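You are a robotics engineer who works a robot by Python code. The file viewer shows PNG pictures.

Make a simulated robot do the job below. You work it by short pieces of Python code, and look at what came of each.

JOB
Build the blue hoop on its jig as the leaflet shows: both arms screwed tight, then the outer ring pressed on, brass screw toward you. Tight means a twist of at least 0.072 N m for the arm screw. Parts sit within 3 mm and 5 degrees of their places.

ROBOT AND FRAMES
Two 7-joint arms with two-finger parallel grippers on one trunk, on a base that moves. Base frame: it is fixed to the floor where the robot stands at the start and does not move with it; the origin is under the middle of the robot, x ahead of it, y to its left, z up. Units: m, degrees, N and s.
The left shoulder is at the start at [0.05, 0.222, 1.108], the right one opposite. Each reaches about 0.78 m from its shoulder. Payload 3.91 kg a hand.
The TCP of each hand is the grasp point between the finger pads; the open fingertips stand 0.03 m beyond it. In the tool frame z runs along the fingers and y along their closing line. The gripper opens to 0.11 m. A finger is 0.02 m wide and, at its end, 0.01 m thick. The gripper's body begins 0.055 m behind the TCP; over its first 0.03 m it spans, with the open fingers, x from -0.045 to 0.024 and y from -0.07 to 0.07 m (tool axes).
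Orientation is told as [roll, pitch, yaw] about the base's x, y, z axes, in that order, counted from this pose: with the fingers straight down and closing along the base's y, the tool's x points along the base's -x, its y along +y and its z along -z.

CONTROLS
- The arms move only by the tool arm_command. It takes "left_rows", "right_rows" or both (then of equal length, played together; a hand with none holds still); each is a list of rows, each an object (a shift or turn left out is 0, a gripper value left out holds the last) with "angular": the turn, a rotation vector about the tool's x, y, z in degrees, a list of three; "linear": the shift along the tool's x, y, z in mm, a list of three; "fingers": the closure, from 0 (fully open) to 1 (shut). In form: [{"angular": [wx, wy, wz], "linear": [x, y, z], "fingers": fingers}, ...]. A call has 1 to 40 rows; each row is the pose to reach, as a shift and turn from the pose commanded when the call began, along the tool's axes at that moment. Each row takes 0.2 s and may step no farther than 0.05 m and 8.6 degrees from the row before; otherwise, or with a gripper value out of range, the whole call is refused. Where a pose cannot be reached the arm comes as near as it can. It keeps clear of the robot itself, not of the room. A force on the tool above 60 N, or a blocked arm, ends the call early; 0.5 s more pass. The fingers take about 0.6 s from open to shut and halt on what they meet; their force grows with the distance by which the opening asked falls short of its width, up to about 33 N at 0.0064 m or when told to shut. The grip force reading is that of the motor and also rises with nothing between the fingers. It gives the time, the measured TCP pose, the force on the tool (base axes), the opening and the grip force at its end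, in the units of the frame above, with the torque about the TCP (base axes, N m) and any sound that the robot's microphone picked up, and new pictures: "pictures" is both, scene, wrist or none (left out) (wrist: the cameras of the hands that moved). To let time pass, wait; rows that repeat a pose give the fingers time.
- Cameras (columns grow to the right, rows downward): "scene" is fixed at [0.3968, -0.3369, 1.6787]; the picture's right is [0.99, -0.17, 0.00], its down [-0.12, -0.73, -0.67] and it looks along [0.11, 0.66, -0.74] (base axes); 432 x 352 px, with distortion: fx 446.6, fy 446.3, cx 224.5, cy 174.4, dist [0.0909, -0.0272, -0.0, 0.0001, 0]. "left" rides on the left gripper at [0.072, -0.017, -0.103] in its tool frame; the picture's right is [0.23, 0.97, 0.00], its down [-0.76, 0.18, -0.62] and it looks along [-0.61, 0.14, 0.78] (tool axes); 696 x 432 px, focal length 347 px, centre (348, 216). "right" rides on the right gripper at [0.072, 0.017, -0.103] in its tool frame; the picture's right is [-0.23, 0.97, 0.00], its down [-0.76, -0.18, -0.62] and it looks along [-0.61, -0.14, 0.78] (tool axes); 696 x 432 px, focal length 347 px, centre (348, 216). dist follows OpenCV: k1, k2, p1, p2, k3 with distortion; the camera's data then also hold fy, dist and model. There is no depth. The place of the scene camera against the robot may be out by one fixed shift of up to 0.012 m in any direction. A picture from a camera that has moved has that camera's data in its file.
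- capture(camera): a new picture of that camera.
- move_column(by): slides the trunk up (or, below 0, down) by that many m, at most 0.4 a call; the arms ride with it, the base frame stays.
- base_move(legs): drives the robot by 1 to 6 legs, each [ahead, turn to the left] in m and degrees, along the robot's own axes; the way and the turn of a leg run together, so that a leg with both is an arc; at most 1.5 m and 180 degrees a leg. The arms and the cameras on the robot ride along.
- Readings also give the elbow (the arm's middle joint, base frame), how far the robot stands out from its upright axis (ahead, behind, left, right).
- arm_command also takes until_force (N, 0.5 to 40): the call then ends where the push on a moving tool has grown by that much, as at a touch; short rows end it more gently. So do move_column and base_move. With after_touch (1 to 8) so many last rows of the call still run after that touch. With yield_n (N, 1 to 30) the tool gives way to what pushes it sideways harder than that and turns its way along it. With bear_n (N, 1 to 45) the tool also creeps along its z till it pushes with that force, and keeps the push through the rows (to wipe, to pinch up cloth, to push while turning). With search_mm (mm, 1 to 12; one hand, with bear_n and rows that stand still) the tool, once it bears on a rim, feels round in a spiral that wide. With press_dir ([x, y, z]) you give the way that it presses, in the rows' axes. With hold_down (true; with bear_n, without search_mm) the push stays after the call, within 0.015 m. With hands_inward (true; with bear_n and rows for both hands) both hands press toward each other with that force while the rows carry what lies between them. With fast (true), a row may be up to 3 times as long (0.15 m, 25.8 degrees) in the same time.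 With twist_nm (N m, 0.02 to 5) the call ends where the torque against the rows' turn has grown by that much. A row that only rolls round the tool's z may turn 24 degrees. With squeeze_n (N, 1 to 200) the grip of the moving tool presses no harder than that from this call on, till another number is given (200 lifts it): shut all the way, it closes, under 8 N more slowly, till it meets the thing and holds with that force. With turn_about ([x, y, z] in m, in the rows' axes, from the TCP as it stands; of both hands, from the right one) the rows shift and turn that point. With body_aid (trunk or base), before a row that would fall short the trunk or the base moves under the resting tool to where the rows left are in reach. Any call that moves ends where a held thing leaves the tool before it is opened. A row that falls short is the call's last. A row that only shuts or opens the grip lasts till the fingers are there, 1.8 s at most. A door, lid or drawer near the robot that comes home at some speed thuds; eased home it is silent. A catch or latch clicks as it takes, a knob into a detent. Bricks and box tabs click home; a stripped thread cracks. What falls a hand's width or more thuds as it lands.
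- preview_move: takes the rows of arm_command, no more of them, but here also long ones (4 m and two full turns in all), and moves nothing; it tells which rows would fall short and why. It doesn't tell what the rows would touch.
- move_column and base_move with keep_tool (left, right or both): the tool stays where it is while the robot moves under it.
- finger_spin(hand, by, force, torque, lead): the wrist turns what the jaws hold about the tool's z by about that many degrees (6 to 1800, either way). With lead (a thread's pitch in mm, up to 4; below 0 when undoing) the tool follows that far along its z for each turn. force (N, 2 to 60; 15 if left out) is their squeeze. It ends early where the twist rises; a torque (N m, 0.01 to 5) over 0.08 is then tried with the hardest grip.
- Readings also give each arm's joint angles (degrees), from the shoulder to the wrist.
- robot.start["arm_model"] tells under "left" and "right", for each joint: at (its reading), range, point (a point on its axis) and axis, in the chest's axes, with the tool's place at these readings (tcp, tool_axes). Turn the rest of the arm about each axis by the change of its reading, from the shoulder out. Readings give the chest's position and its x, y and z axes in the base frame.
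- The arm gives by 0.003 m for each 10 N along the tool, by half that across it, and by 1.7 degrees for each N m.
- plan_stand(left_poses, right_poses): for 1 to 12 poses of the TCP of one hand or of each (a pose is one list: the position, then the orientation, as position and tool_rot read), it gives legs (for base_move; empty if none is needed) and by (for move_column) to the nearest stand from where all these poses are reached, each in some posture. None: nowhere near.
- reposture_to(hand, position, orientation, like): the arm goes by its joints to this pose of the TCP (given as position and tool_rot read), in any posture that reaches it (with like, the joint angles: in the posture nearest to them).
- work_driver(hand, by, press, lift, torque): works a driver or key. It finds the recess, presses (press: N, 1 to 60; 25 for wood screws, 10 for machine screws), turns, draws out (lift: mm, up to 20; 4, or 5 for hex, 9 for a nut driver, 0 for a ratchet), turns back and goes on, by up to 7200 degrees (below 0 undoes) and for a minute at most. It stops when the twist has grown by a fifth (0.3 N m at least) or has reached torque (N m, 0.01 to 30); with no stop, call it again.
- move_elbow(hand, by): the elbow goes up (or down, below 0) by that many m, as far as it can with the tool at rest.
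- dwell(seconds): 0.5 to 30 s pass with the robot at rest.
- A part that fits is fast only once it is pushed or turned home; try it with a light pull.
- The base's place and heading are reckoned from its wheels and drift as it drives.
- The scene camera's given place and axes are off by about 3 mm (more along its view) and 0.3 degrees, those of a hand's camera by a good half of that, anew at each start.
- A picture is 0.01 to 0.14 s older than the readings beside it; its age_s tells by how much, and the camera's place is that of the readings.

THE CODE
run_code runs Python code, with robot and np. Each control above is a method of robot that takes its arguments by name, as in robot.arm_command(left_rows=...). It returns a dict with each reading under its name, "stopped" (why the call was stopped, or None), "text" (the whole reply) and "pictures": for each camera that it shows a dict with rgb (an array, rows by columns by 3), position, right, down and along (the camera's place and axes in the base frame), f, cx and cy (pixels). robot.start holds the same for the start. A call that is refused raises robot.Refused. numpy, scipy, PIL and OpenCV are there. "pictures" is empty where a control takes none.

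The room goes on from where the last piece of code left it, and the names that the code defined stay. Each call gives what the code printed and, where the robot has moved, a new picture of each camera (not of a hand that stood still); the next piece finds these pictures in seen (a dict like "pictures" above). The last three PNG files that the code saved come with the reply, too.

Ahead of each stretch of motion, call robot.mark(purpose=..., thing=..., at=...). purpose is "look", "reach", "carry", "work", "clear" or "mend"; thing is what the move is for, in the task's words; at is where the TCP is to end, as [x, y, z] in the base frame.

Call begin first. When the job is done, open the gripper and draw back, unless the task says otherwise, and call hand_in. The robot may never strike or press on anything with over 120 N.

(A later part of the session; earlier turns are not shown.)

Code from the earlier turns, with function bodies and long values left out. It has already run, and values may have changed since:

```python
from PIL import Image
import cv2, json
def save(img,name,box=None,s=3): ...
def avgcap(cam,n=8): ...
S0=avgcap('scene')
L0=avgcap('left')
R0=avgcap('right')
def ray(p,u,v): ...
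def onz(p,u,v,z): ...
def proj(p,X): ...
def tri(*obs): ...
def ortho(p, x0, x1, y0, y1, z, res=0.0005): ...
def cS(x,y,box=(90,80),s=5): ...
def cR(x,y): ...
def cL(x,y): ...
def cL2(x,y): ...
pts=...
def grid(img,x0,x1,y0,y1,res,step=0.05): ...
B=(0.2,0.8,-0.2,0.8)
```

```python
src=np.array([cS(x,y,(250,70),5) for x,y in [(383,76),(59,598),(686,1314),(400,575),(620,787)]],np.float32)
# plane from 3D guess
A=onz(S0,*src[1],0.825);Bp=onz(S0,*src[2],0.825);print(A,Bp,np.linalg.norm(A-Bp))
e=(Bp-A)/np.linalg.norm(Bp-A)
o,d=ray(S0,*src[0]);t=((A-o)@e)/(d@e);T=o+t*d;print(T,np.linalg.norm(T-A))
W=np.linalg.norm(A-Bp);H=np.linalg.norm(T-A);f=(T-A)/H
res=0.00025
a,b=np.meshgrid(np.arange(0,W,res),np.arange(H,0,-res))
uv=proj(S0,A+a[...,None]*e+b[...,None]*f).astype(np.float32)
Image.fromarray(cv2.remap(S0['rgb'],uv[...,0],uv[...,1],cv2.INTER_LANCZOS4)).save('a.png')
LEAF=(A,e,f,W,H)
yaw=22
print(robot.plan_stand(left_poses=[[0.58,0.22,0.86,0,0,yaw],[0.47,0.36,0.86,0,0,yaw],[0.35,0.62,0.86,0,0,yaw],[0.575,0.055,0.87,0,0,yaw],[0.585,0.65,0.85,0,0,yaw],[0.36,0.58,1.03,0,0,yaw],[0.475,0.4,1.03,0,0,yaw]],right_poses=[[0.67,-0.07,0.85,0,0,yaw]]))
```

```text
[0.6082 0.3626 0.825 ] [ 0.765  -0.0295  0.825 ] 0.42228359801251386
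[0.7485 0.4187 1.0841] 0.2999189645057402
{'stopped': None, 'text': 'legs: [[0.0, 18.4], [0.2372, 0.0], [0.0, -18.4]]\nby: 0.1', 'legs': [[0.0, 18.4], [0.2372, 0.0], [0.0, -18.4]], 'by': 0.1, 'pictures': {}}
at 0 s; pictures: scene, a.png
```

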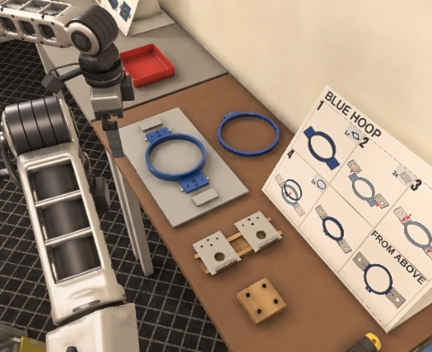

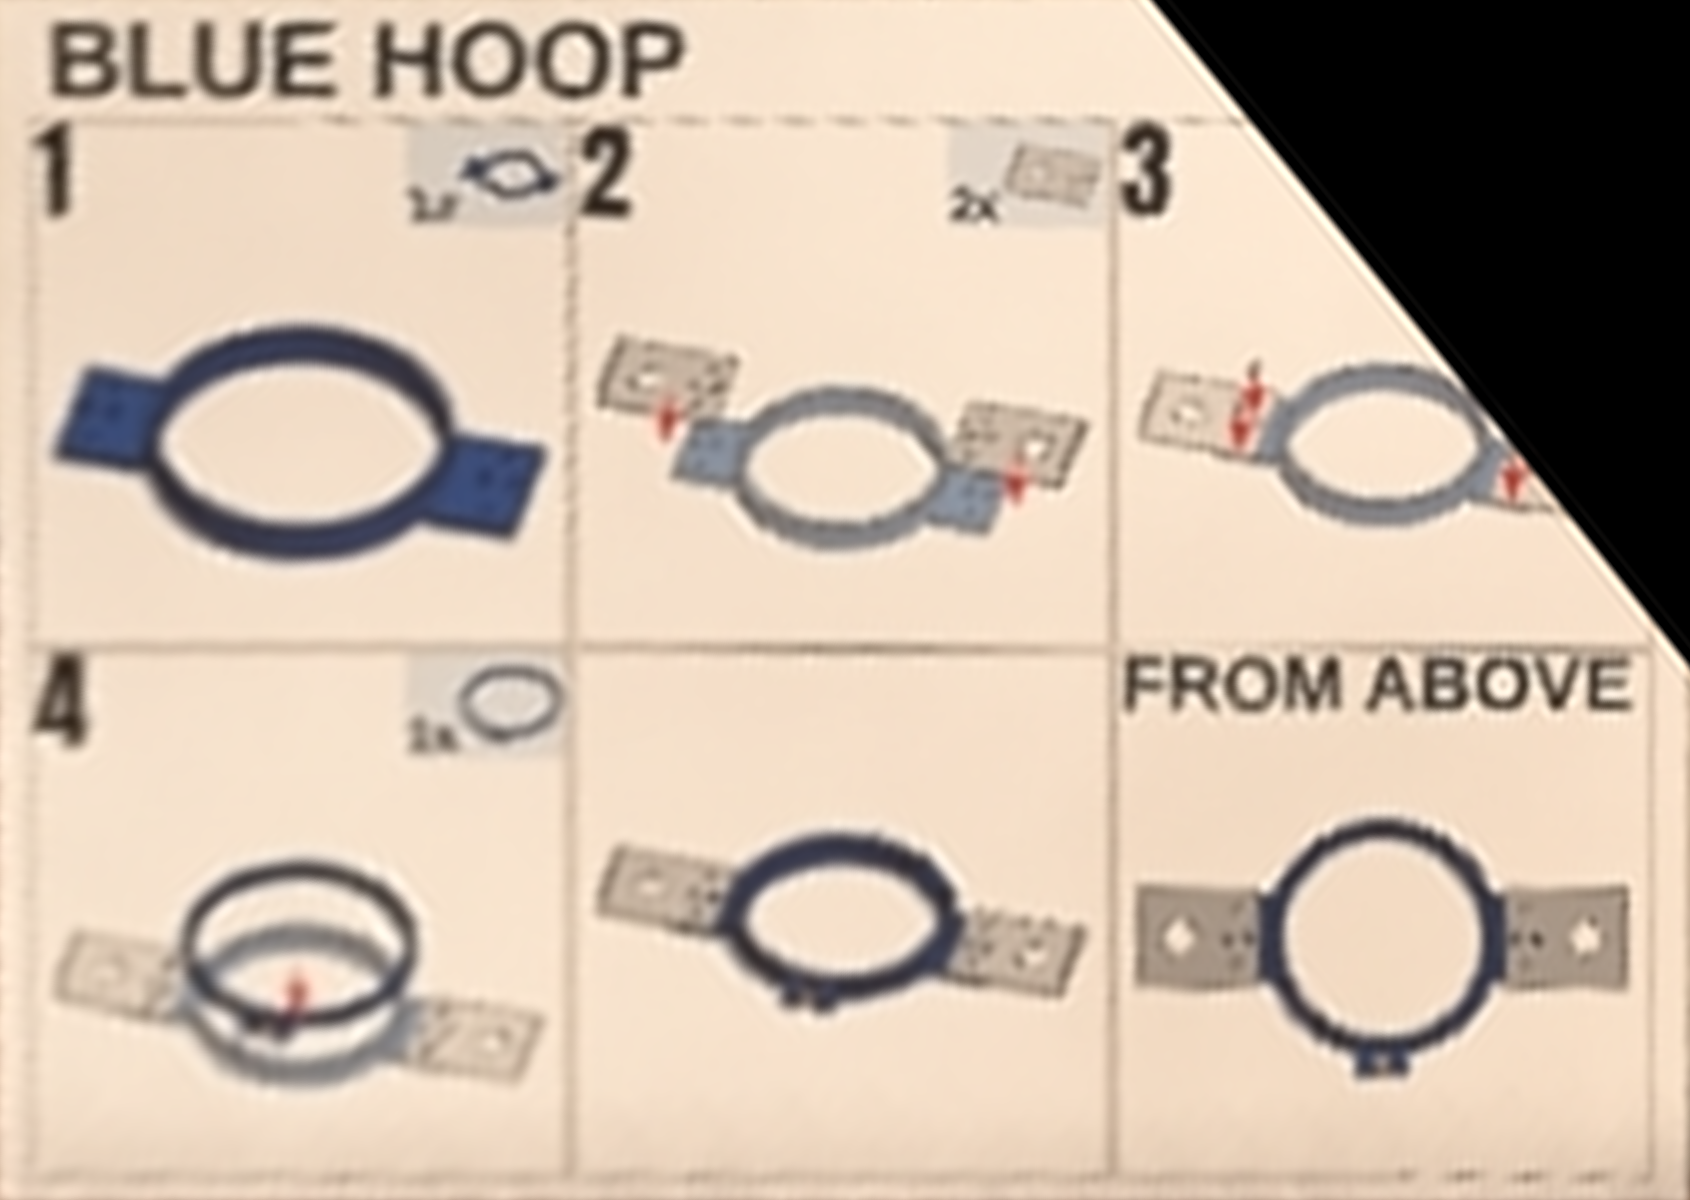

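```python
from scipy.spatial.transform import Rotation as Rot, Slerp
from scipy.optimize import least_squares
RD=np.diag([-1.,1,-1])
def Rof(rpy): return Rot.from_euler('xyz',rpy,degrees=True).as_matrix()@RD
def rpyof(R): return Rot.from_matrix(R@RD.T).as_euler('xyz',degrees=True)
AM=robot.start['arm_model']
def fk(hand,q):
    m=AM[hand];R=np.eye(3);t=np.zeros(3);pts=[]
    for i in range(7):
        a=np.array(m['axis'][i]);p=np.array(m['point'][i]);pts.append(R@p+t)
        Ri=Rot.from_rotvec(a/np.linalg.norm(a)*np.radians(q[i]-m['at'][i])).as_matrix()
        t=t+R@(p-Ri@p);R=R@Ri
    return R@np.array(m['tcp'])+t,R@np.array(m['tool_axes']).T,pts
def ik(hand,p,R,chest,head=0,q0=None,w=0.002):
    m=AM[hand];lo,hi=np.array(m['range']).T
    Rb=Rot.from_euler('z',head,degrees=True).as_matrix()
    pc=Rb.T@(np.array(p)-chest);Rc=Rb.T@R
    q0=np.array(m['at'] if q0 is None else q0,float)
    def f(q):
        a,b,_=fk(hand,q)
        return np.r_[(a-pc)*100,Rot.from_matrix(b@Rc.T).as_rotvec()*20,w*10*((q-(lo+hi)/2)/((hi-lo)/2))**3]
    s=least_squares(f,np.clip(q0,lo+.1,hi-.1),bounds=(lo,hi),x_scale=30)
    r=f(s.x)
    return s.x,np.linalg.norm(r[:3])/100,np.degrees(np.linalg.norm(r[3:6])/20),Rb@fk(hand,s.x)[2][3]+chest
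for chest in ([0.134,0.081,1.108],[0.134,0.081,1.2]):
  print(chest)
  for nm,p,y in [('arm1',[0.49,0.185,0.86],-68),('arm2',[0.585,0.225,0.86],-68),('tabR',[0.47,0.37,0.86],-68),('tabL',[0.36,0.62,0.86],112),('screw',[0.575,0.055,0.87],22),('holeR',[0.438,0.39,0.87],22),('holeL',[0.36,0.58,0.87],22),('lug',[0.585,0.65,0.85],-68),('lug',[0.585,0.65,0.85],112),('lugend',[0.33,0.47,0.87],22),('drv',[0.438,0.39,1.03],22),('drv',[0.36,0.58,1.03],22)]:
    q,e,a,el=ik('left',p,Rof([0,0,y]),np.array(chest))
    print(nm,np.round(q),round(e,4),round(a,1),np.round(el,2))
```

```text
[0.134, 0.081, 1.108]
arm1 [-66. 147.  52. 122.  95. -56.  13.] 0.0154 3.5 [0.42 0.45 1.2 ]
arm2 [-66. 147.  48. 104. 105. -55.  -9.] 0.0169 3.8 [0.42 0.45 1.2 ]
tabR [-44. 123.  21. 127.  94. -55. -14.] 0.0 0.0 [0.31 0.55 1.22]
tabL [ 44. 115. -73. 110.  99. -60. 107.] 0.0 0.0 [0.11 0.58 1.19]
screw [-66. 147.  58. 115. 100. -46.  97.] 0.1018 20.1 [0.42 0.45 1.2 ]
holeR [-32. 114.  12. 132.  91. -60.  74.] 0.0 0.0 [0.27 0.57 1.2 ]
holeL [ 47. 117. -72. 119.  96. -62.  26.] 0.0 0.0 [0.1  0.58 1.19]
lug [ 73.  68. -79.  57.  87. -83. -80.] 0.0 0.0 [0.31 0.57 1.07]
lug [ 73.  68. -79.  57.  87. -83. 100.] 0.0 0.0 [0.31 0.57 1.07]
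lugend [ 44. 119. -70. 142.  85. -60.  51.] 0.0 0.0 [0.1  0.57 1.2 ]
drv [ -4. 116.  17. 128. 118. -84.  64.] 0.0 0.0 [0.21 0.57 1.24]
drv [ 51. 124. -47. 115. 113. -89.  21.] 0.0 0.0 [0.07 0.56 1.22]
[0.134, 0.081, 1.2]
arm1 [-66. 147.  36. 123.  85. -37.  15.] 0.0575 9.3 [0.42 0.46 1.29]
arm2 [-66. 147.  34. 108.  99. -36.  -6.] 0.0588 9.5 [0.42 0.46 1.29]
tabR [-63. 131.  20. 119.  81. -39.  -5.] 0.0 0.0 [0.37 0.52 1.27]
tabL [-39.  50.  41. 104.  60. -92.  99.] 0.0 0.0 [0.08 0.54 1.05]
screw [-66. 147.  46. 117.  93. -33.  98.] 0.1433 21.6 [0.42 0.45 1.29]
holeR [-56. 124.  14. 126.  76. -42.  85.] 0.0 0.0 [0.33 0.55 1.28]
holeL [-42.  50.  40. 113.  60. -93.  17.] 0.0 0.0 [0.07 0.54 1.05]
lug [ 57.  61. -68.  47.  83. -75. -84.] 0.0 0.0 [0.32 0.55 1.12]
lug [ 57.  61. -67.  47.  83. -75.  96.] 0.0 0.0 [0.32 0.55 1.12]
lugend [ 15. 107. -64. 135.  64. -45.  66.] 0.0 0.0 [0.17 0.59 1.27]
drv [-16. 112.  12. 133. 102. -71.  69.] 0.0 0.0 [0.24 0.58 1.31]
drv [ 53. 121. -64. 120. 102. -75.  24.] 0.0 0.0 [0.08 0.57 1.29]
at 0 s; pictures: none, as the robot has not moved
```

```python
def ikbest(hand,p,R,chest,head=0,seeds=None):
    best=None;lo,hi=np.array(AM[hand]['range']).T
    for s in seeds:
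        q,e,a,el=ik(hand,p,R,np.array(chest),head,s,w=0.01)
        mg=np.min(np.minimum(q-lo,hi-q))
        sc=mg-e*5000-a*10
        if best is None or sc>best[0]: best=(sc,q,e,a,el,mg)
    return best[1:]
seedsA=[[60,40,-50,100,70,-80,0],[0,50,0,110,60,-90,40],[90,20,-70,90,70,-80,60]]
KP=[('arm1',[0.49,0.185,0.86],-68),('arm2',[0.585,0.225,0.86],-68),('tabR',[0.47,0.37,0.86],-68),('tabL',[0.36,0.62,0.86],112),('screw',[0.575,0.055,0.87],22),('holeR',[0.438,0.39,0.87],22),('holeL',[0.36,0.58,0.87],22),('lug',[0.585,0.65,0.85],-68),('lugend',[0.33,0.47,0.87],22),('drv',[0.438,0.39,1.03],22),('drv',[0.36,0.58,1.03],22)]
for chest,head in (([0.134,0.081,1.2],0),([0.12,0.03,1.2],0),([0.14,0.05,1.16],0)):
  print(chest,head)
  for nm,p,y in KP:
    q,e,a,el,mg=ikbest('left',p,Rof([0,0,y]),chest,head,seedsA)
    print(nm,np.round(q),round(e,4),round(a,1),np.round(el,2),round(mg))
```

```text
[0.134, 0.081, 1.2] 0
arm1 [ 70.  35. -97. 112.  68. -79.  12.] 0.0 0.0 [0.42 0.46 1.11] 32
arm2 [ 71.  35. -92.  92.  74. -78.  -9.] 0.0 0.0 [0.43 0.46 1.12] 37
tabR [ 53.  70. -79. 119.  67. -76. -17.] 0.0 0.0 [0.28 0.58 1.13] 25
tabL [ 23. 106. -70. 104.  97. -42. 110.] 0.0 0.0 [0.17 0.59 1.26] 40
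screw [ 74.   7. -95.  77.  76. -80.  94.] 0.0 0.0 [0.47 0.32 1.11] 30
holeR [ 44.  77. -71. 126.  66. -75.  72.] 0.0 0.0 [0.25 0.59 1.14] 18
holeL [ 23. 108. -69. 113.  90. -43.  31.] 0.0 0.0 [0.16 0.59 1.27] 31
lug [ 57.  61. -68.  47.  83. -75. -84.] 0.0 0.0 [0.32 0.55 1.12] 40
lugend [ 15. 107. -64. 135.  64. -45.  66.] 0.0 0.0 [0.17 0.59 1.27] 9
drv [ 85.  83. -80. 133.  93. -94.  72.] 0.0 0.0 [0.24 0.6  1.2 ] 11
drv [ 53. 121. -64. 120. 102. -75.  24.] 0.0 0.0 [0.08 0.57 1.29] 24
[0.12, 0.03, 1.2] 0
arm1 [ 68.  44. -94. 112.  68. -79.   3.] 0.0 0.0 [0.38 0.44 1.11] 32
arm2 [ 70.  41. -90.  90.  74. -77. -17.] 0.0 0.0 [0.39 0.43 1.12] 38
tabR [ 49.  74. -73. 113.  71. -73. -28.] 0.0 0.0 [0.25 0.53 1.14] 31
tabL [ 27. 102. -71.  91. 104. -48.  98.] 0.0 0.0 [0.16 0.55 1.24] 45
screw [ 74.  15. -95.  81.  76. -79.  90.] 0.0 0.0 [0.45 0.31 1.12] 36
holeR [ 38.  82. -64. 119.  71. -71.  61.] 0.0 0.0 [0.21 0.54 1.16] 25
holeL [ 28. 105. -70. 101.  98. -47.  18.] 0.0 0.0 [0.15 0.54 1.25] 42
lug [  67.   45.  -65.    8.   80.  -74. -108.] 0.0053 1.4 [0.38 0.45 1.12] 6
lugend [ 18. 109. -66. 125.  77. -42.  49.] 0.0 0.0 [0.15 0.54 1.28] 19
drv [ 68.  88. -63. 126.  92. -94.  60.] 0.0 0.0 [0.2  0.55 1.2 ] 18
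drv [ 49. 117. -62. 107. 104. -76.  15.] 0.0 0.0 [0.08 0.52 1.29] 30
[0.14, 0.05, 1.16] 0
arm1 [ 77.  43. -98. 119.  73. -80.  11.] 0.0 0.0 [0.42 0.46 1.1 ] 25
arm2 [ 77.  42. -94.  98.  78. -80. -10.] 0.0 0.0 [0.42 0.45 1.11] 35
tabR [ 55.  77. -75. 123.  73. -78. -22.] 0.0 0.0 [0.26 0.56 1.12] 21
tabL [ 36. 110. -76. 101. 102. -50. 101.] 0.0 0.0 [0.14 0.56 1.23] 37
screw [ 81.  14. -97.  87.  82. -80.  96.] 0.0 0.0 [0.48 0.32 1.11] 35
holeR [ 40.  86. -61. 128.  74. -76.  66.] 0.0 0.0 [0.22 0.57 1.14] 16
holeL [ 38. 113. -76. 111.  96. -51.  21.] 0.0 0.0 [0.14 0.55 1.24] 33
lug [ 64.  63. -71.  43.  85. -79. -89.] 0.0 0.0 [0.33 0.53 1.1 ] 36
lugend [ 30. 116. -73. 135.  78. -47.  50.] 0.0 0.0 [0.14 0.55 1.26] 9
drv [  81.   88.  -68.  131.   99. -101.   65.] 0.0 0.0 [0.22 0.57 1.16] 13
drv [ 54. 123. -59. 113. 107. -82.  16.] 0.0 0.0 [0.08 0.53 1.25] 24
at 0 s; pictures: none, as the robot has not moved
```

```python
def show(r,hands=('left','right')):
    print('t',r['t'],'stopped',r['stopped'])
    for h in hands:
        print(h,'p',r[h+'_position'],'rot',r[h+'_tool_rot'],'F',r[h+'_force'],'T',r[h+'_wrist_torque'],'w',r[h+'_width'],'gf',r[h+'_gripper_force'],'q',r[h+'_joint angles'])
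robot.mark(purpose='reach',thing='stand at the jig, for the first arm',at=[0.44,0.405,1.177])
r=robot.base_move(legs=[[0.03,34],[0.09,0],[0.03,-34]]);print(r['text'])
if r['stopped'] is None:
    r=robot.move_column(by=0.07);print(r['text'])
S1=avgcap('scene',4);L1=avgcap('left',4);R1=avgcap('right',4)
print(S1['position'])
```

```text
t: 4.5
left_position: [0.4344, 0.4146, 1.1069]
left_tool_rot: [-0.1, 0.0, 1.1]
left_force: [0.1, 0.0, -0.2]
left_wrist_torque: [-0.02, -0.01, 0.0]
left_width: 0.1101
left_gripper_force: 0.0
left_joint angles: [3.3, 119.9, 19.0, 116.7, 126.8, -94.3, 32.3]
left_elbow: [0.1831, 0.5476, 1.2581]
right_position: [0.4069, 0.1165, 1.1672]
right_tool_rot: [0.0, 0.1, 1.3]
right_force: [0.2, 0.2, -0.1]
right_wrist_torque: [-0.02, -0.04, 0.02]
right_width: 0.1098
right_gripper_force: 0.1
right_joint angles: [114.5, 3.2, -64.5, 94.6, -61.2, 112.2, -77.2]
right_elbow: [0.4533, -0.144, 1.2403]
trunk travel left (down, up): [-0.35, 0.132]
robot x, y, heading: [0.1332, 0.0744, 1.5]
stands out: [0.383, 0.293, 0.551, 0.293]
chest position: [0.1316, 0.0711, 1.1077]
chest axes: [[0.9998, 0.0219, 0.0001], [-0.0219, 0.9998, -0.0004], [-0.0001, 0.0004, 1.0]]
t: 5.9
left_position: [0.4355, 0.4139, 1.1753]
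left_tool_rot: [-0.1, 0.1, 1.0]
left_force: [0.7, -0.3, 1.2]
left_wrist_torque: [0.0, 0.0, -0.03]
left_width: 0.1101
left_gripper_force: 0.0
left_joint angles: [3.3, 119.9, 18.9, 116.8, 126.7, -94.3, 32.4]
left_elbow: [0.1783, 0.547, 1.3328]
right_position: [0.409, 0.1169, 1.2373]
right_tool_rot: [0.0, 0.0, 1.1]
right_force: [0.7, -0.5, 0.5]
right_wrist_torque: [0.01, 0.02, -0.02]
right_width: 0.1098
right_gripper_force: 0.1
right_joint angles: [114.5, 3.2, -64.6, 94.7, -61.2, 112.1, -77.1]
right_elbow: [0.4581, -0.1424, 1.3116]
trunk travel left (down, up): [-0.42, 0.062]
robot x, y, heading: [0.1332, 0.0744, 1.4]
stands out: [0.383, 0.293, 0.551, 0.293]
chest position: [0.1333, 0.0705, 1.1781]
chest axes: [[0.9998, 0.0215, -0.0002], [-0.0215, 0.9998, -0.0001], [0.0002, 0.0001, 1.0]]
[ 0.3968 -0.3369  1.6787]
at 6 s; pictures: scene, right, left
```

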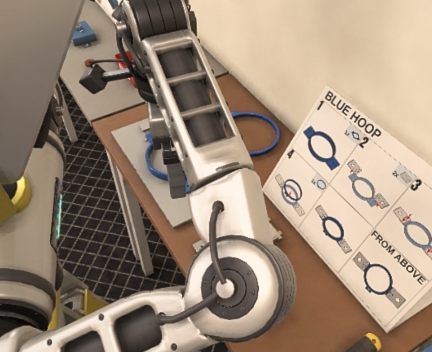

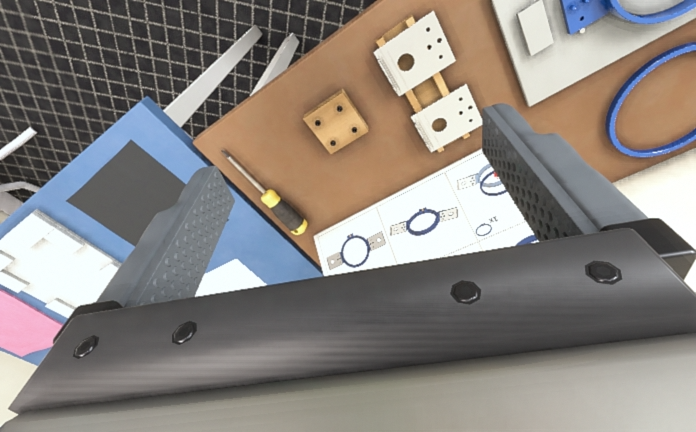

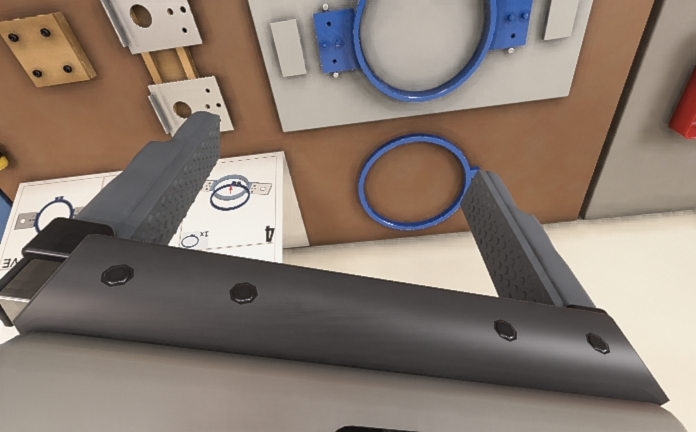

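```python
from scipy.interpolate import PchipInterpolator, CubicSpline
LAST=r
def pose(h,r=None):
    r=r or LAST
    return np.array(r[h+'_position'],float),Rof(r[h+'_tool_rot'])
def Yaw(y): return Rof([0,0,y])
def path(h,wps,v=0.04,w=7.0,n=None,start=None,smooth=0.025):
    """wps: list of (pos,R). returns list of (p,R), eased, corners rounded"""
    p0,R0_=start or pose(h)
    P=[p0]+[np.array(a[0],float) for a in wps];Rs=[R0_]+[a[1] for a in wps]
    seg=[max(np.linalg.norm(P[i+1]-P[i])/v,np.degrees(Rot.from_matrix(Rs[i].T@Rs[i+1]).magnitude())/w,1e-3) for i in range(len(wps))]
    T=np.r_[0,np.cumsum(seg)]
    N=n or max(int(np.ceil(T[-1]+1.5)),2)
    # trapezoid speed
    sp=np.minimum(1,np.minimum(np.arange(N)+1,N-np.arange(N))/2.0);s=np.cumsum(sp)/sp.sum()*T[-1];s[-1]=T[-1]
    pi=PchipInterpolator(T,np.array(P),axis=0) if len(P)>2 else (lambda t:P[0]+(P[1]-P[0])*t/T[-1])
    sl=Slerp(T,Rot.from_matrix(np.array(Rs)))
    return [(np.array(pi(t)),sl(min(t,T[-1])).as_matrix()) for t in s]
def rows(h,pl,fing=None,start=None):
    p0,R0_=start or pose(h);out=[]
    for i,(p,R) in enumerate(pl):
        d={'linear':[float(x) for x in R0_.T@(p-p0)*1000],'angular':[float(x) for x in np.degrees(Rot.from_matrix(R0_.T@R).as_rotvec())]}
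        if fing is not None:
            f=fing[i] if hasattr(fing,'__len__') else fing
            if f is not None: d['fingers']=float(f)
        out.append(d)
    return out
def cmd(quiet=False,**k):
    global LAST
    r=robot.arm_command(**k);LAST=r
    if not quiet: show(r,[h for h in('left','right') if h+'_rows' in k])
    for ln in r['text'].split('\n'):
        if not ln.startswith(('left_','right_','t:','trunk','robot x','stands','chest')): print('  >',ln)
    return r
def clo(wd): return float(np.clip(1-wd/0.11,0,1))
pl=path('left',[([0.465,0.36,0.99],Yaw(-68))],n=16)
pr=path('right',[([0.50,-0.24,1.17],Rof([0,-33,35]))],n=16)
print(robot.preview_move(left_rows=rows('left',pl),right_rows=rows('right',pr))['text'])
```

```text
every row is in reach
at 6 s; pictures: scene
```

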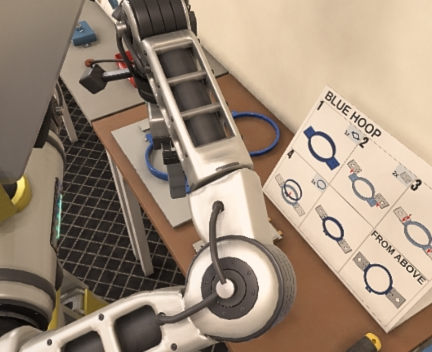

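```python
robot.mark(purpose='reach',thing='first arm (left hand); right hand makes room',at=[0.465,0.36,0.99])
r=cmd(left_rows=rows('left',pl,clo(0.09)),right_rows=rows('right',pr))
S2=avgcap('scene',4);L2=avgcap('left',4);R2=avgcap('right',4)
A,e,f,W,H=LEAF
a,b=np.meshgrid(np.arange(0,W,0.0003),np.arange(H,0,-0.0003))
uv=proj(R2,A+a[...,None]*e+b[...,None]*f).astype(np.float32)
Image.fromarray(cv2.remap(R2['rgb'],uv[...,0],uv[...,1],cv2.INTER_LANCZOS4)).save('a.png')
```

```text
t 10.5 stopped None
left p [0.4646, 0.3592, 0.9899] rot [0.2, 0.0, -67.8] F [-0.3, -1.0, 0.8] T [0.03, 0.02, 0.0] w 0.0901 gf 0.0 q [-34.8, 121.2, 25.5, 127.7, 103.1, -64.5, -18.2]
right p [0.4989, -0.2401, 1.1688] rot [0.0, -32.9, 35.5] F [0.0, 0.2, 0.1] T [0.02, 0.01, -0.01] w 0.1098 gf 0.0 q [37.2, 78.3, 3.3, 123.8, -78.1, 96.4, -172.7]
  > left joints allow a turn about the tool's z of: [150.0, -200.0]
  > right joints allow a turn about the tool's z of: [350.0, 0.0]
at 11 s; pictures: scene, right, left, a.png
```

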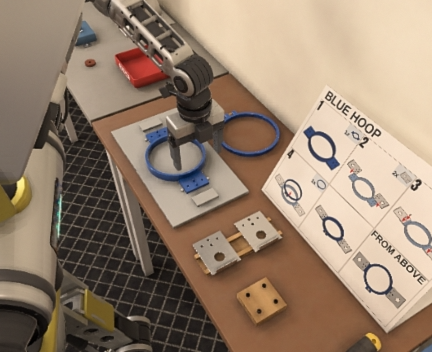

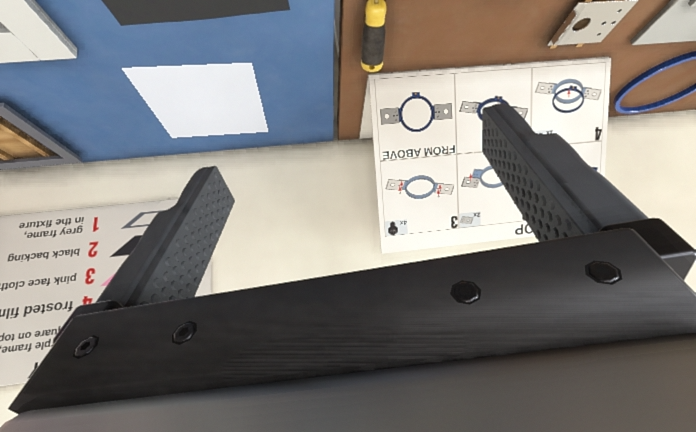

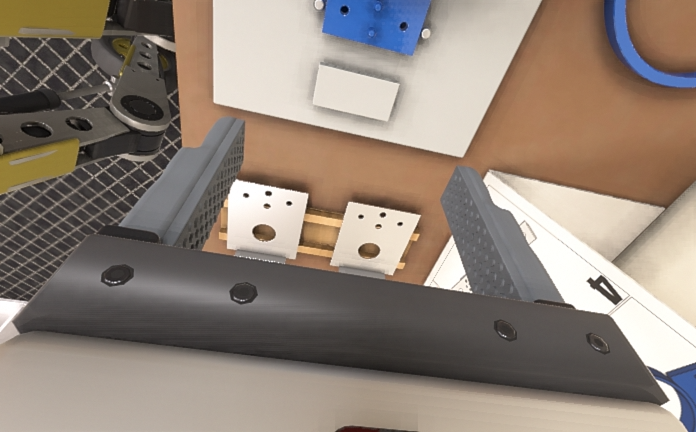

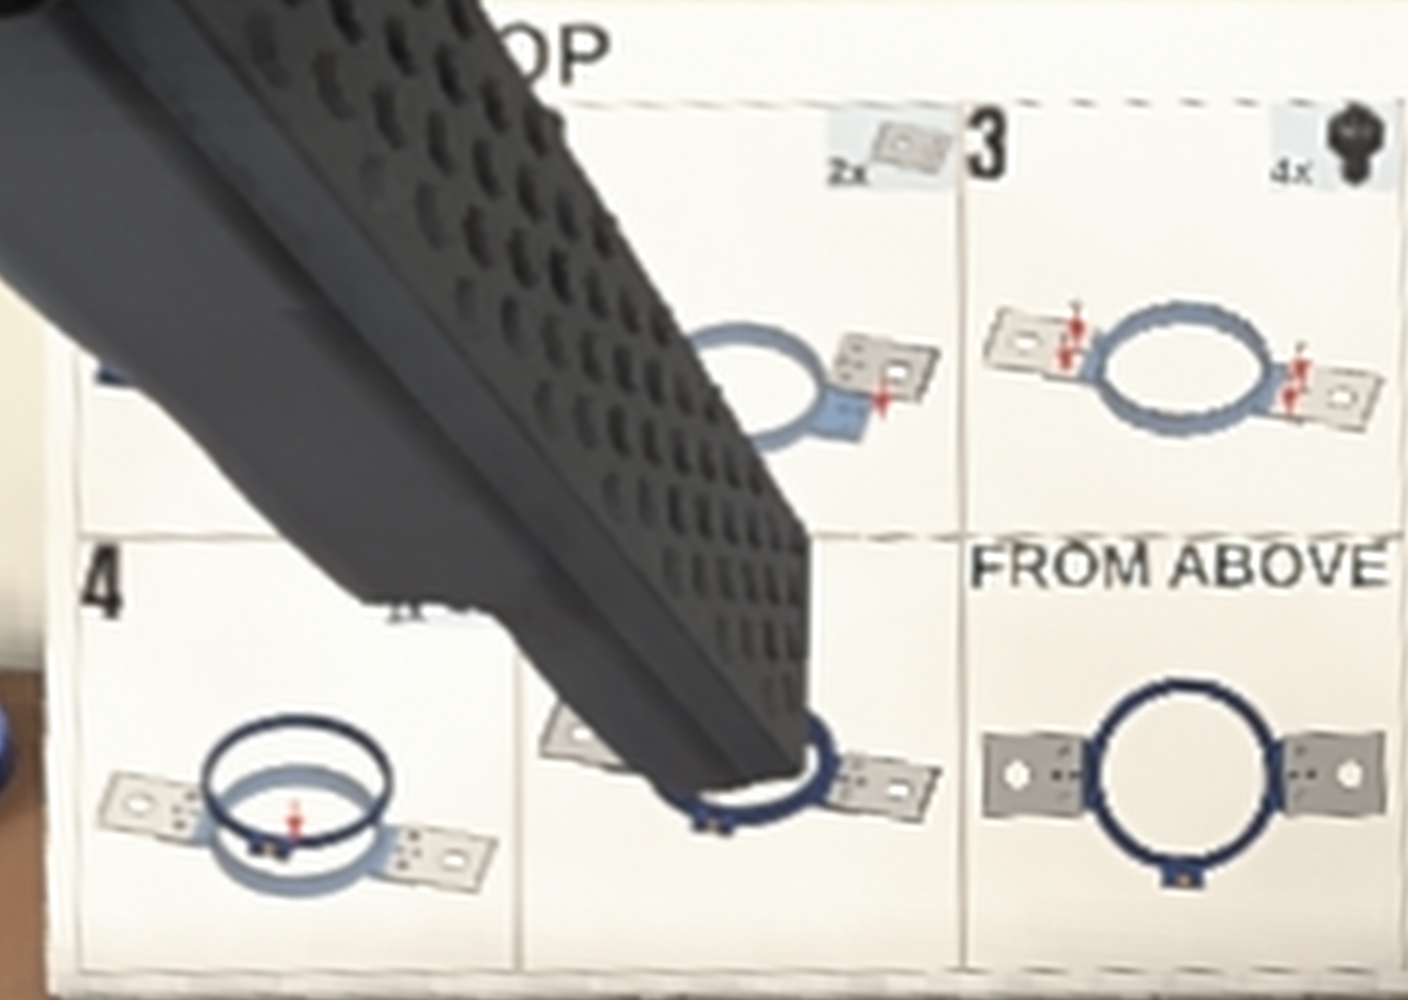

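```python
def zoom(p,name,box,s=6,marks=(),gamma=1.0,step=10):
    a=p['rgb'][box[1]:box[3],box[0]:box[2]]
    a=(255*(a/255.)**gamma).astype(np.uint8)
    a=cv2.resize(a,None,fx=s,fy=s,interpolation=cv2.INTER_CUBIC)
    for u in range(-(-box[0]//step)*step,box[2],step):
        c=int((u-box[0]+.5)*s);cv2.line(a,(c,0),(c,8),(255,0,0),1);cv2.putText(a,str(u),(c-12,20),0,0.4,(255,0,0),1)
    for v in range(-(-box[1]//step)*step,box[3],step):
        c=int((v-box[1]+.5)*s);cv2.line(a,(0,c),(8,c),(255,0,0),1);cv2.putText(a,str(v),(10,c+4),0,0.4,(255,0,0),1)
    for u,v in marks:
        cv2.drawMarker(a,(int(round((u-box[0]+.5)*s-.5)),int(round((v-box[1]+.5)*s-.5))),(0,255,0),cv2.MARKER_CROSS,9,1)
    Image.fromarray(a).save(name)
zoom(L2,'a.png',(290,0,450,130),9)
zoom(L2,'b.png',(210,170,440,285),7)
zoom(L1,'c.png',(0,0,250,150),7)
```

```text
at 11 s; pictures: a.png, b.png, c.png
```

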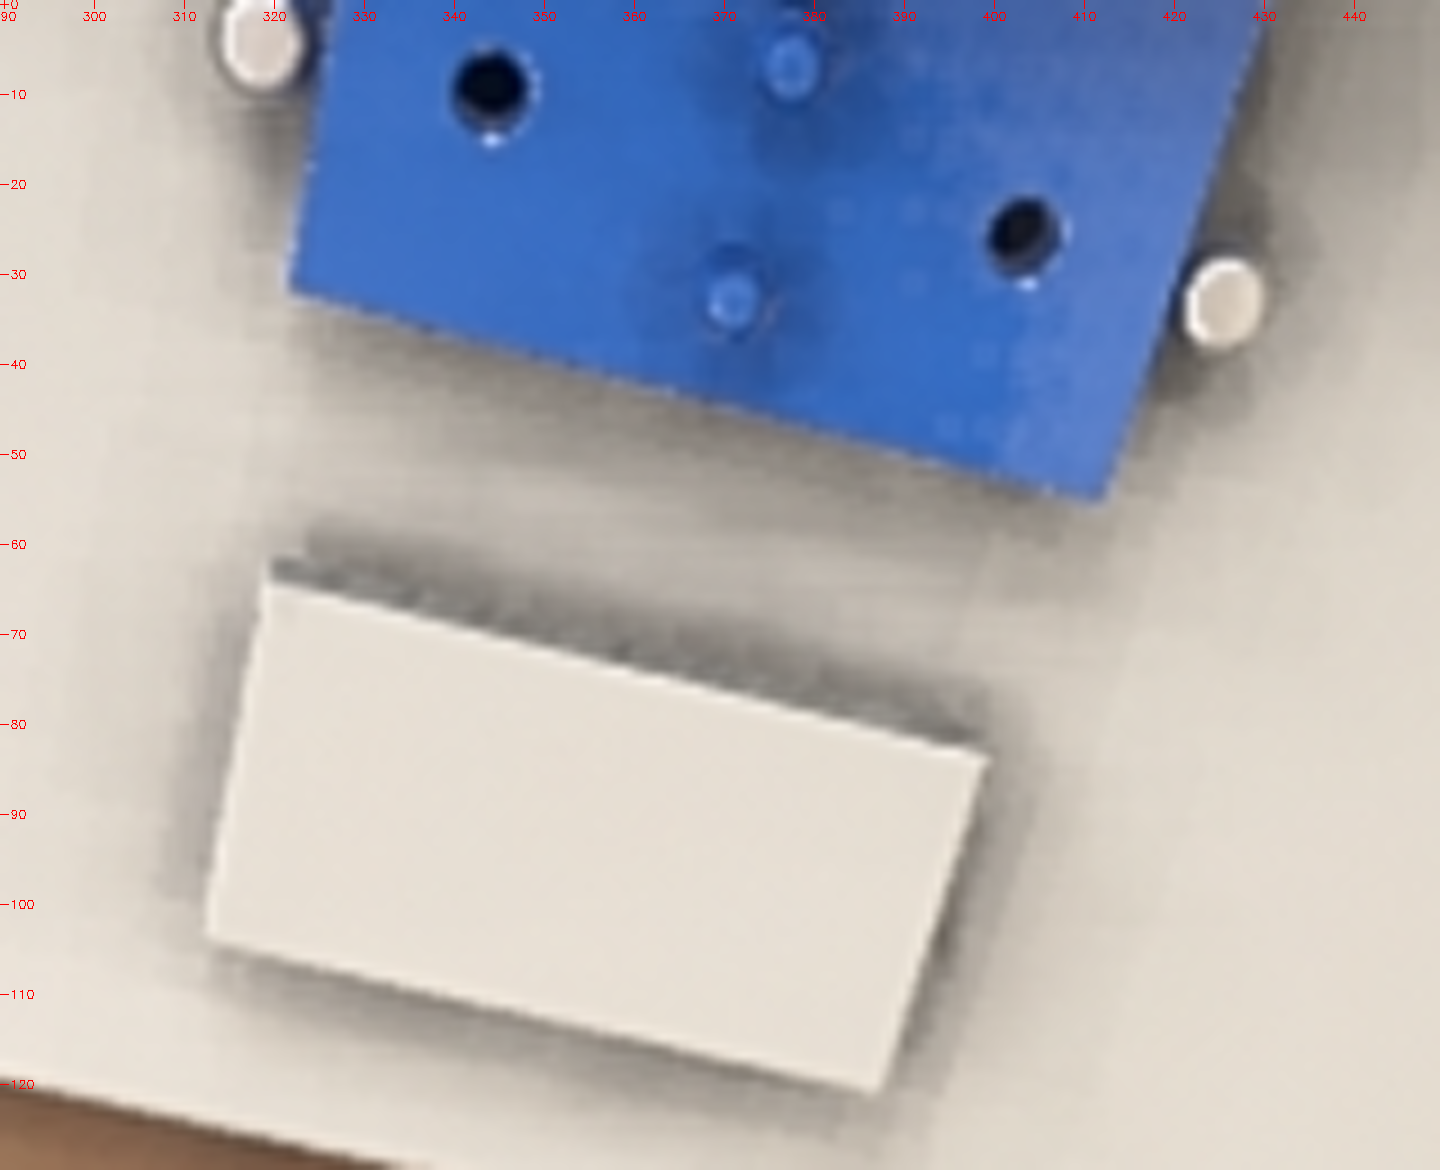

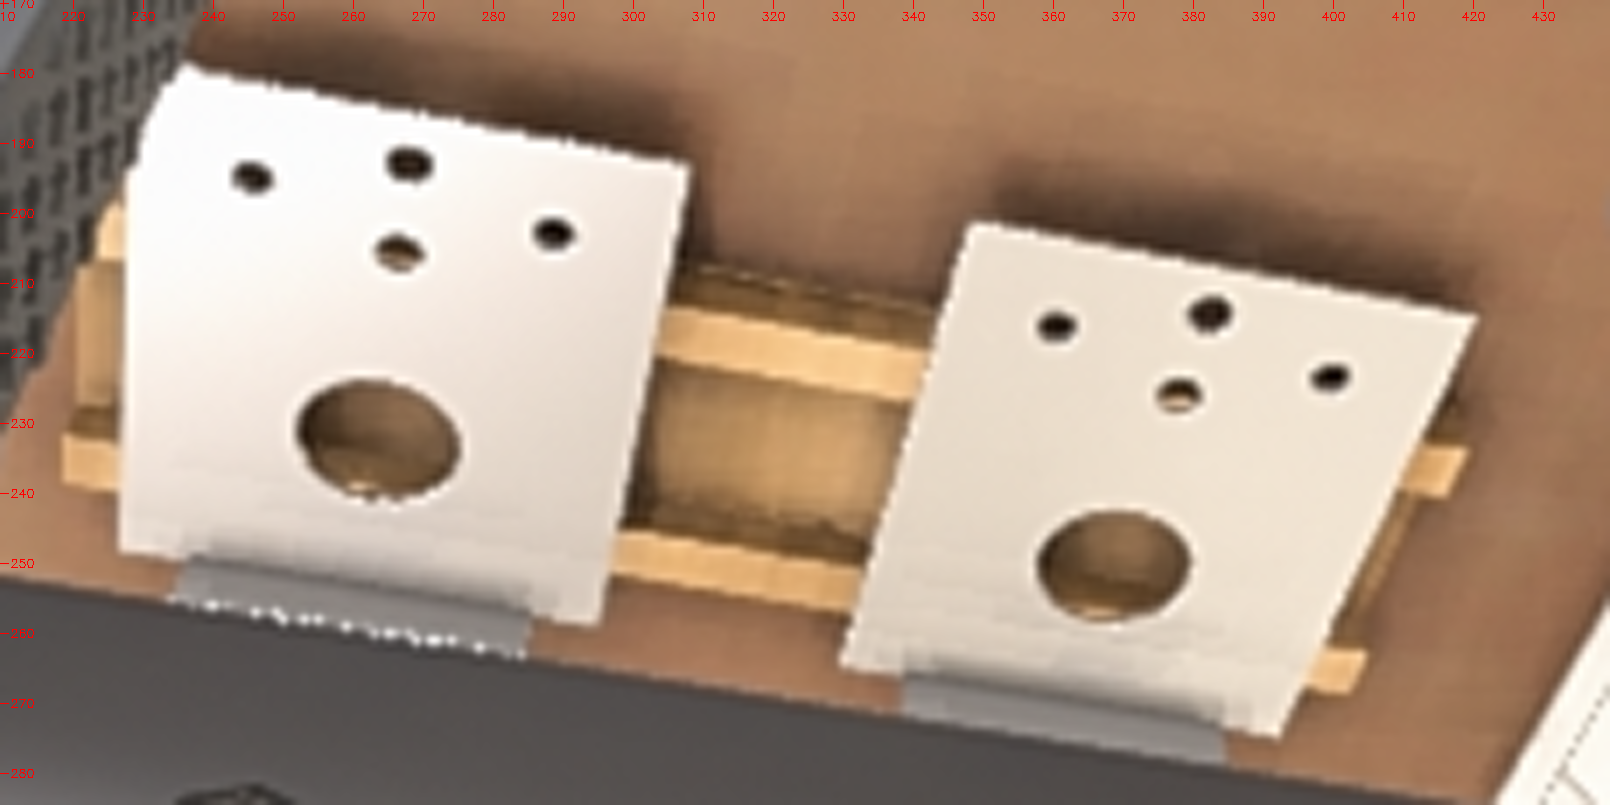

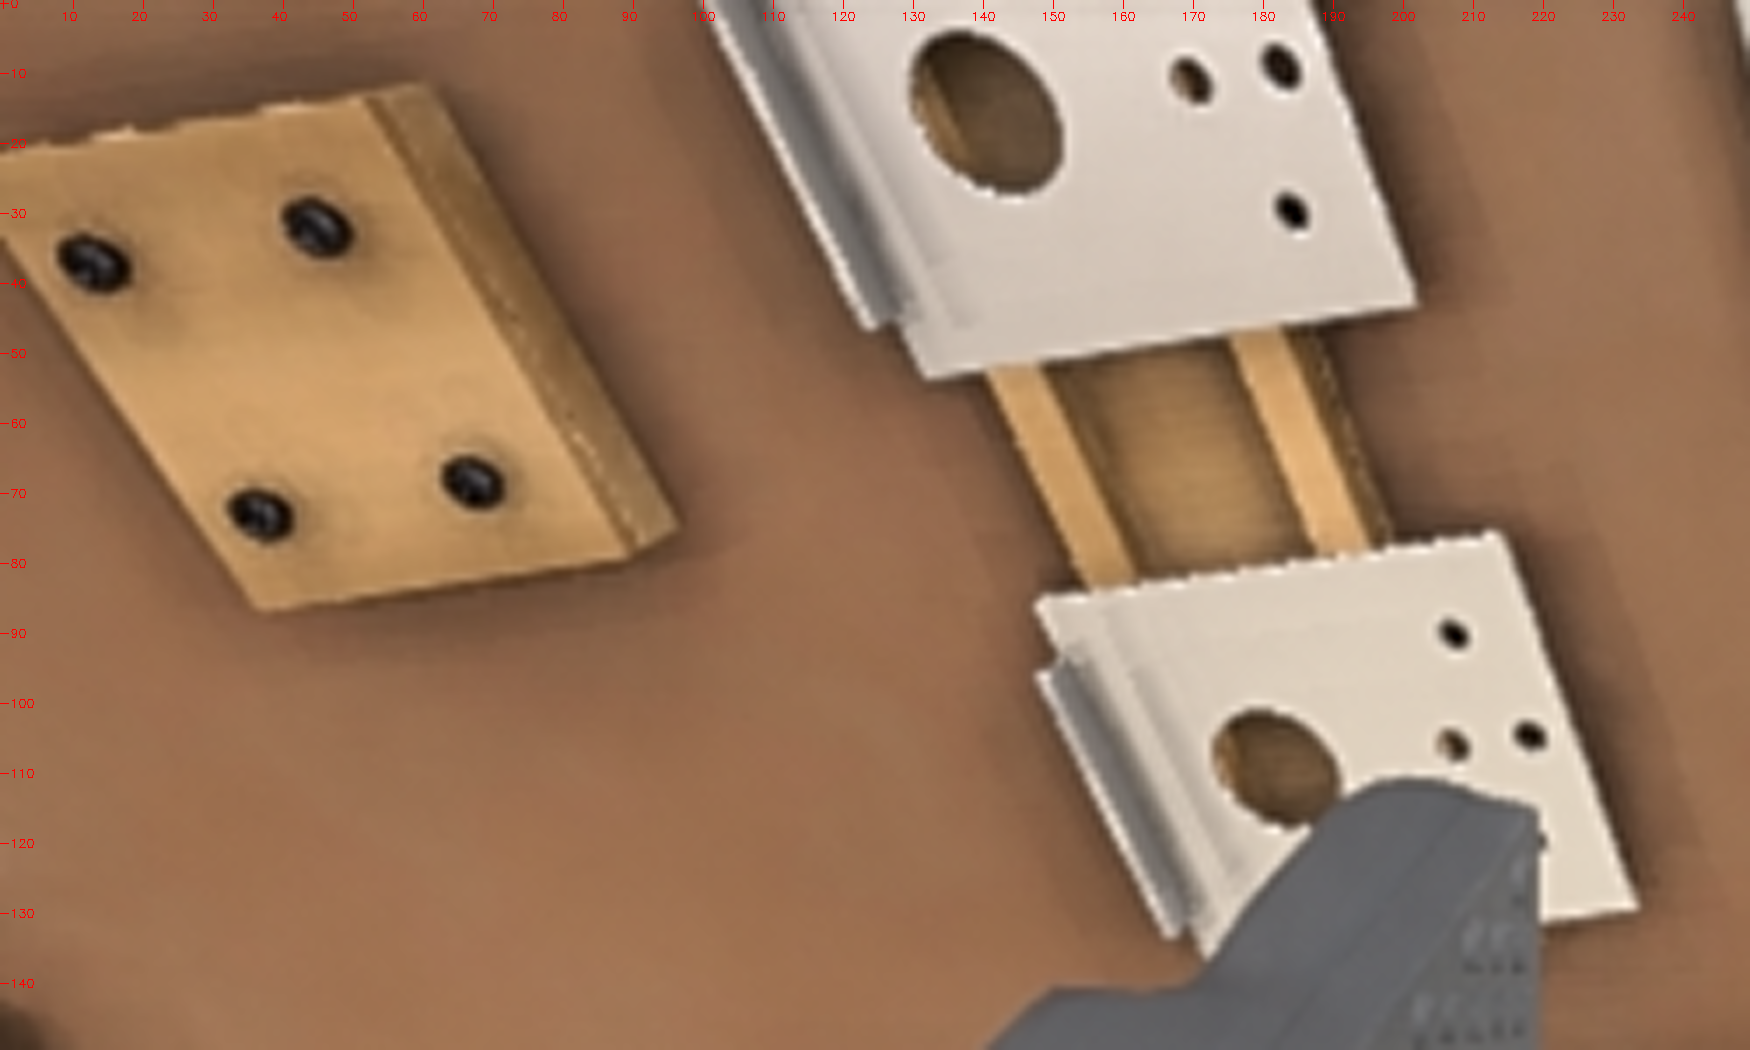

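```python
zoom(L1,'a.png',(260,0,600,240),5,step=20)
zoom(R1,'b.png',(210,0,510,245),6,step=20)
zoom(R1,'c.png',(490,0,696,170),7,step=20)
```

```text
at 11 s; pictures: a.png, b.png, c.png
```

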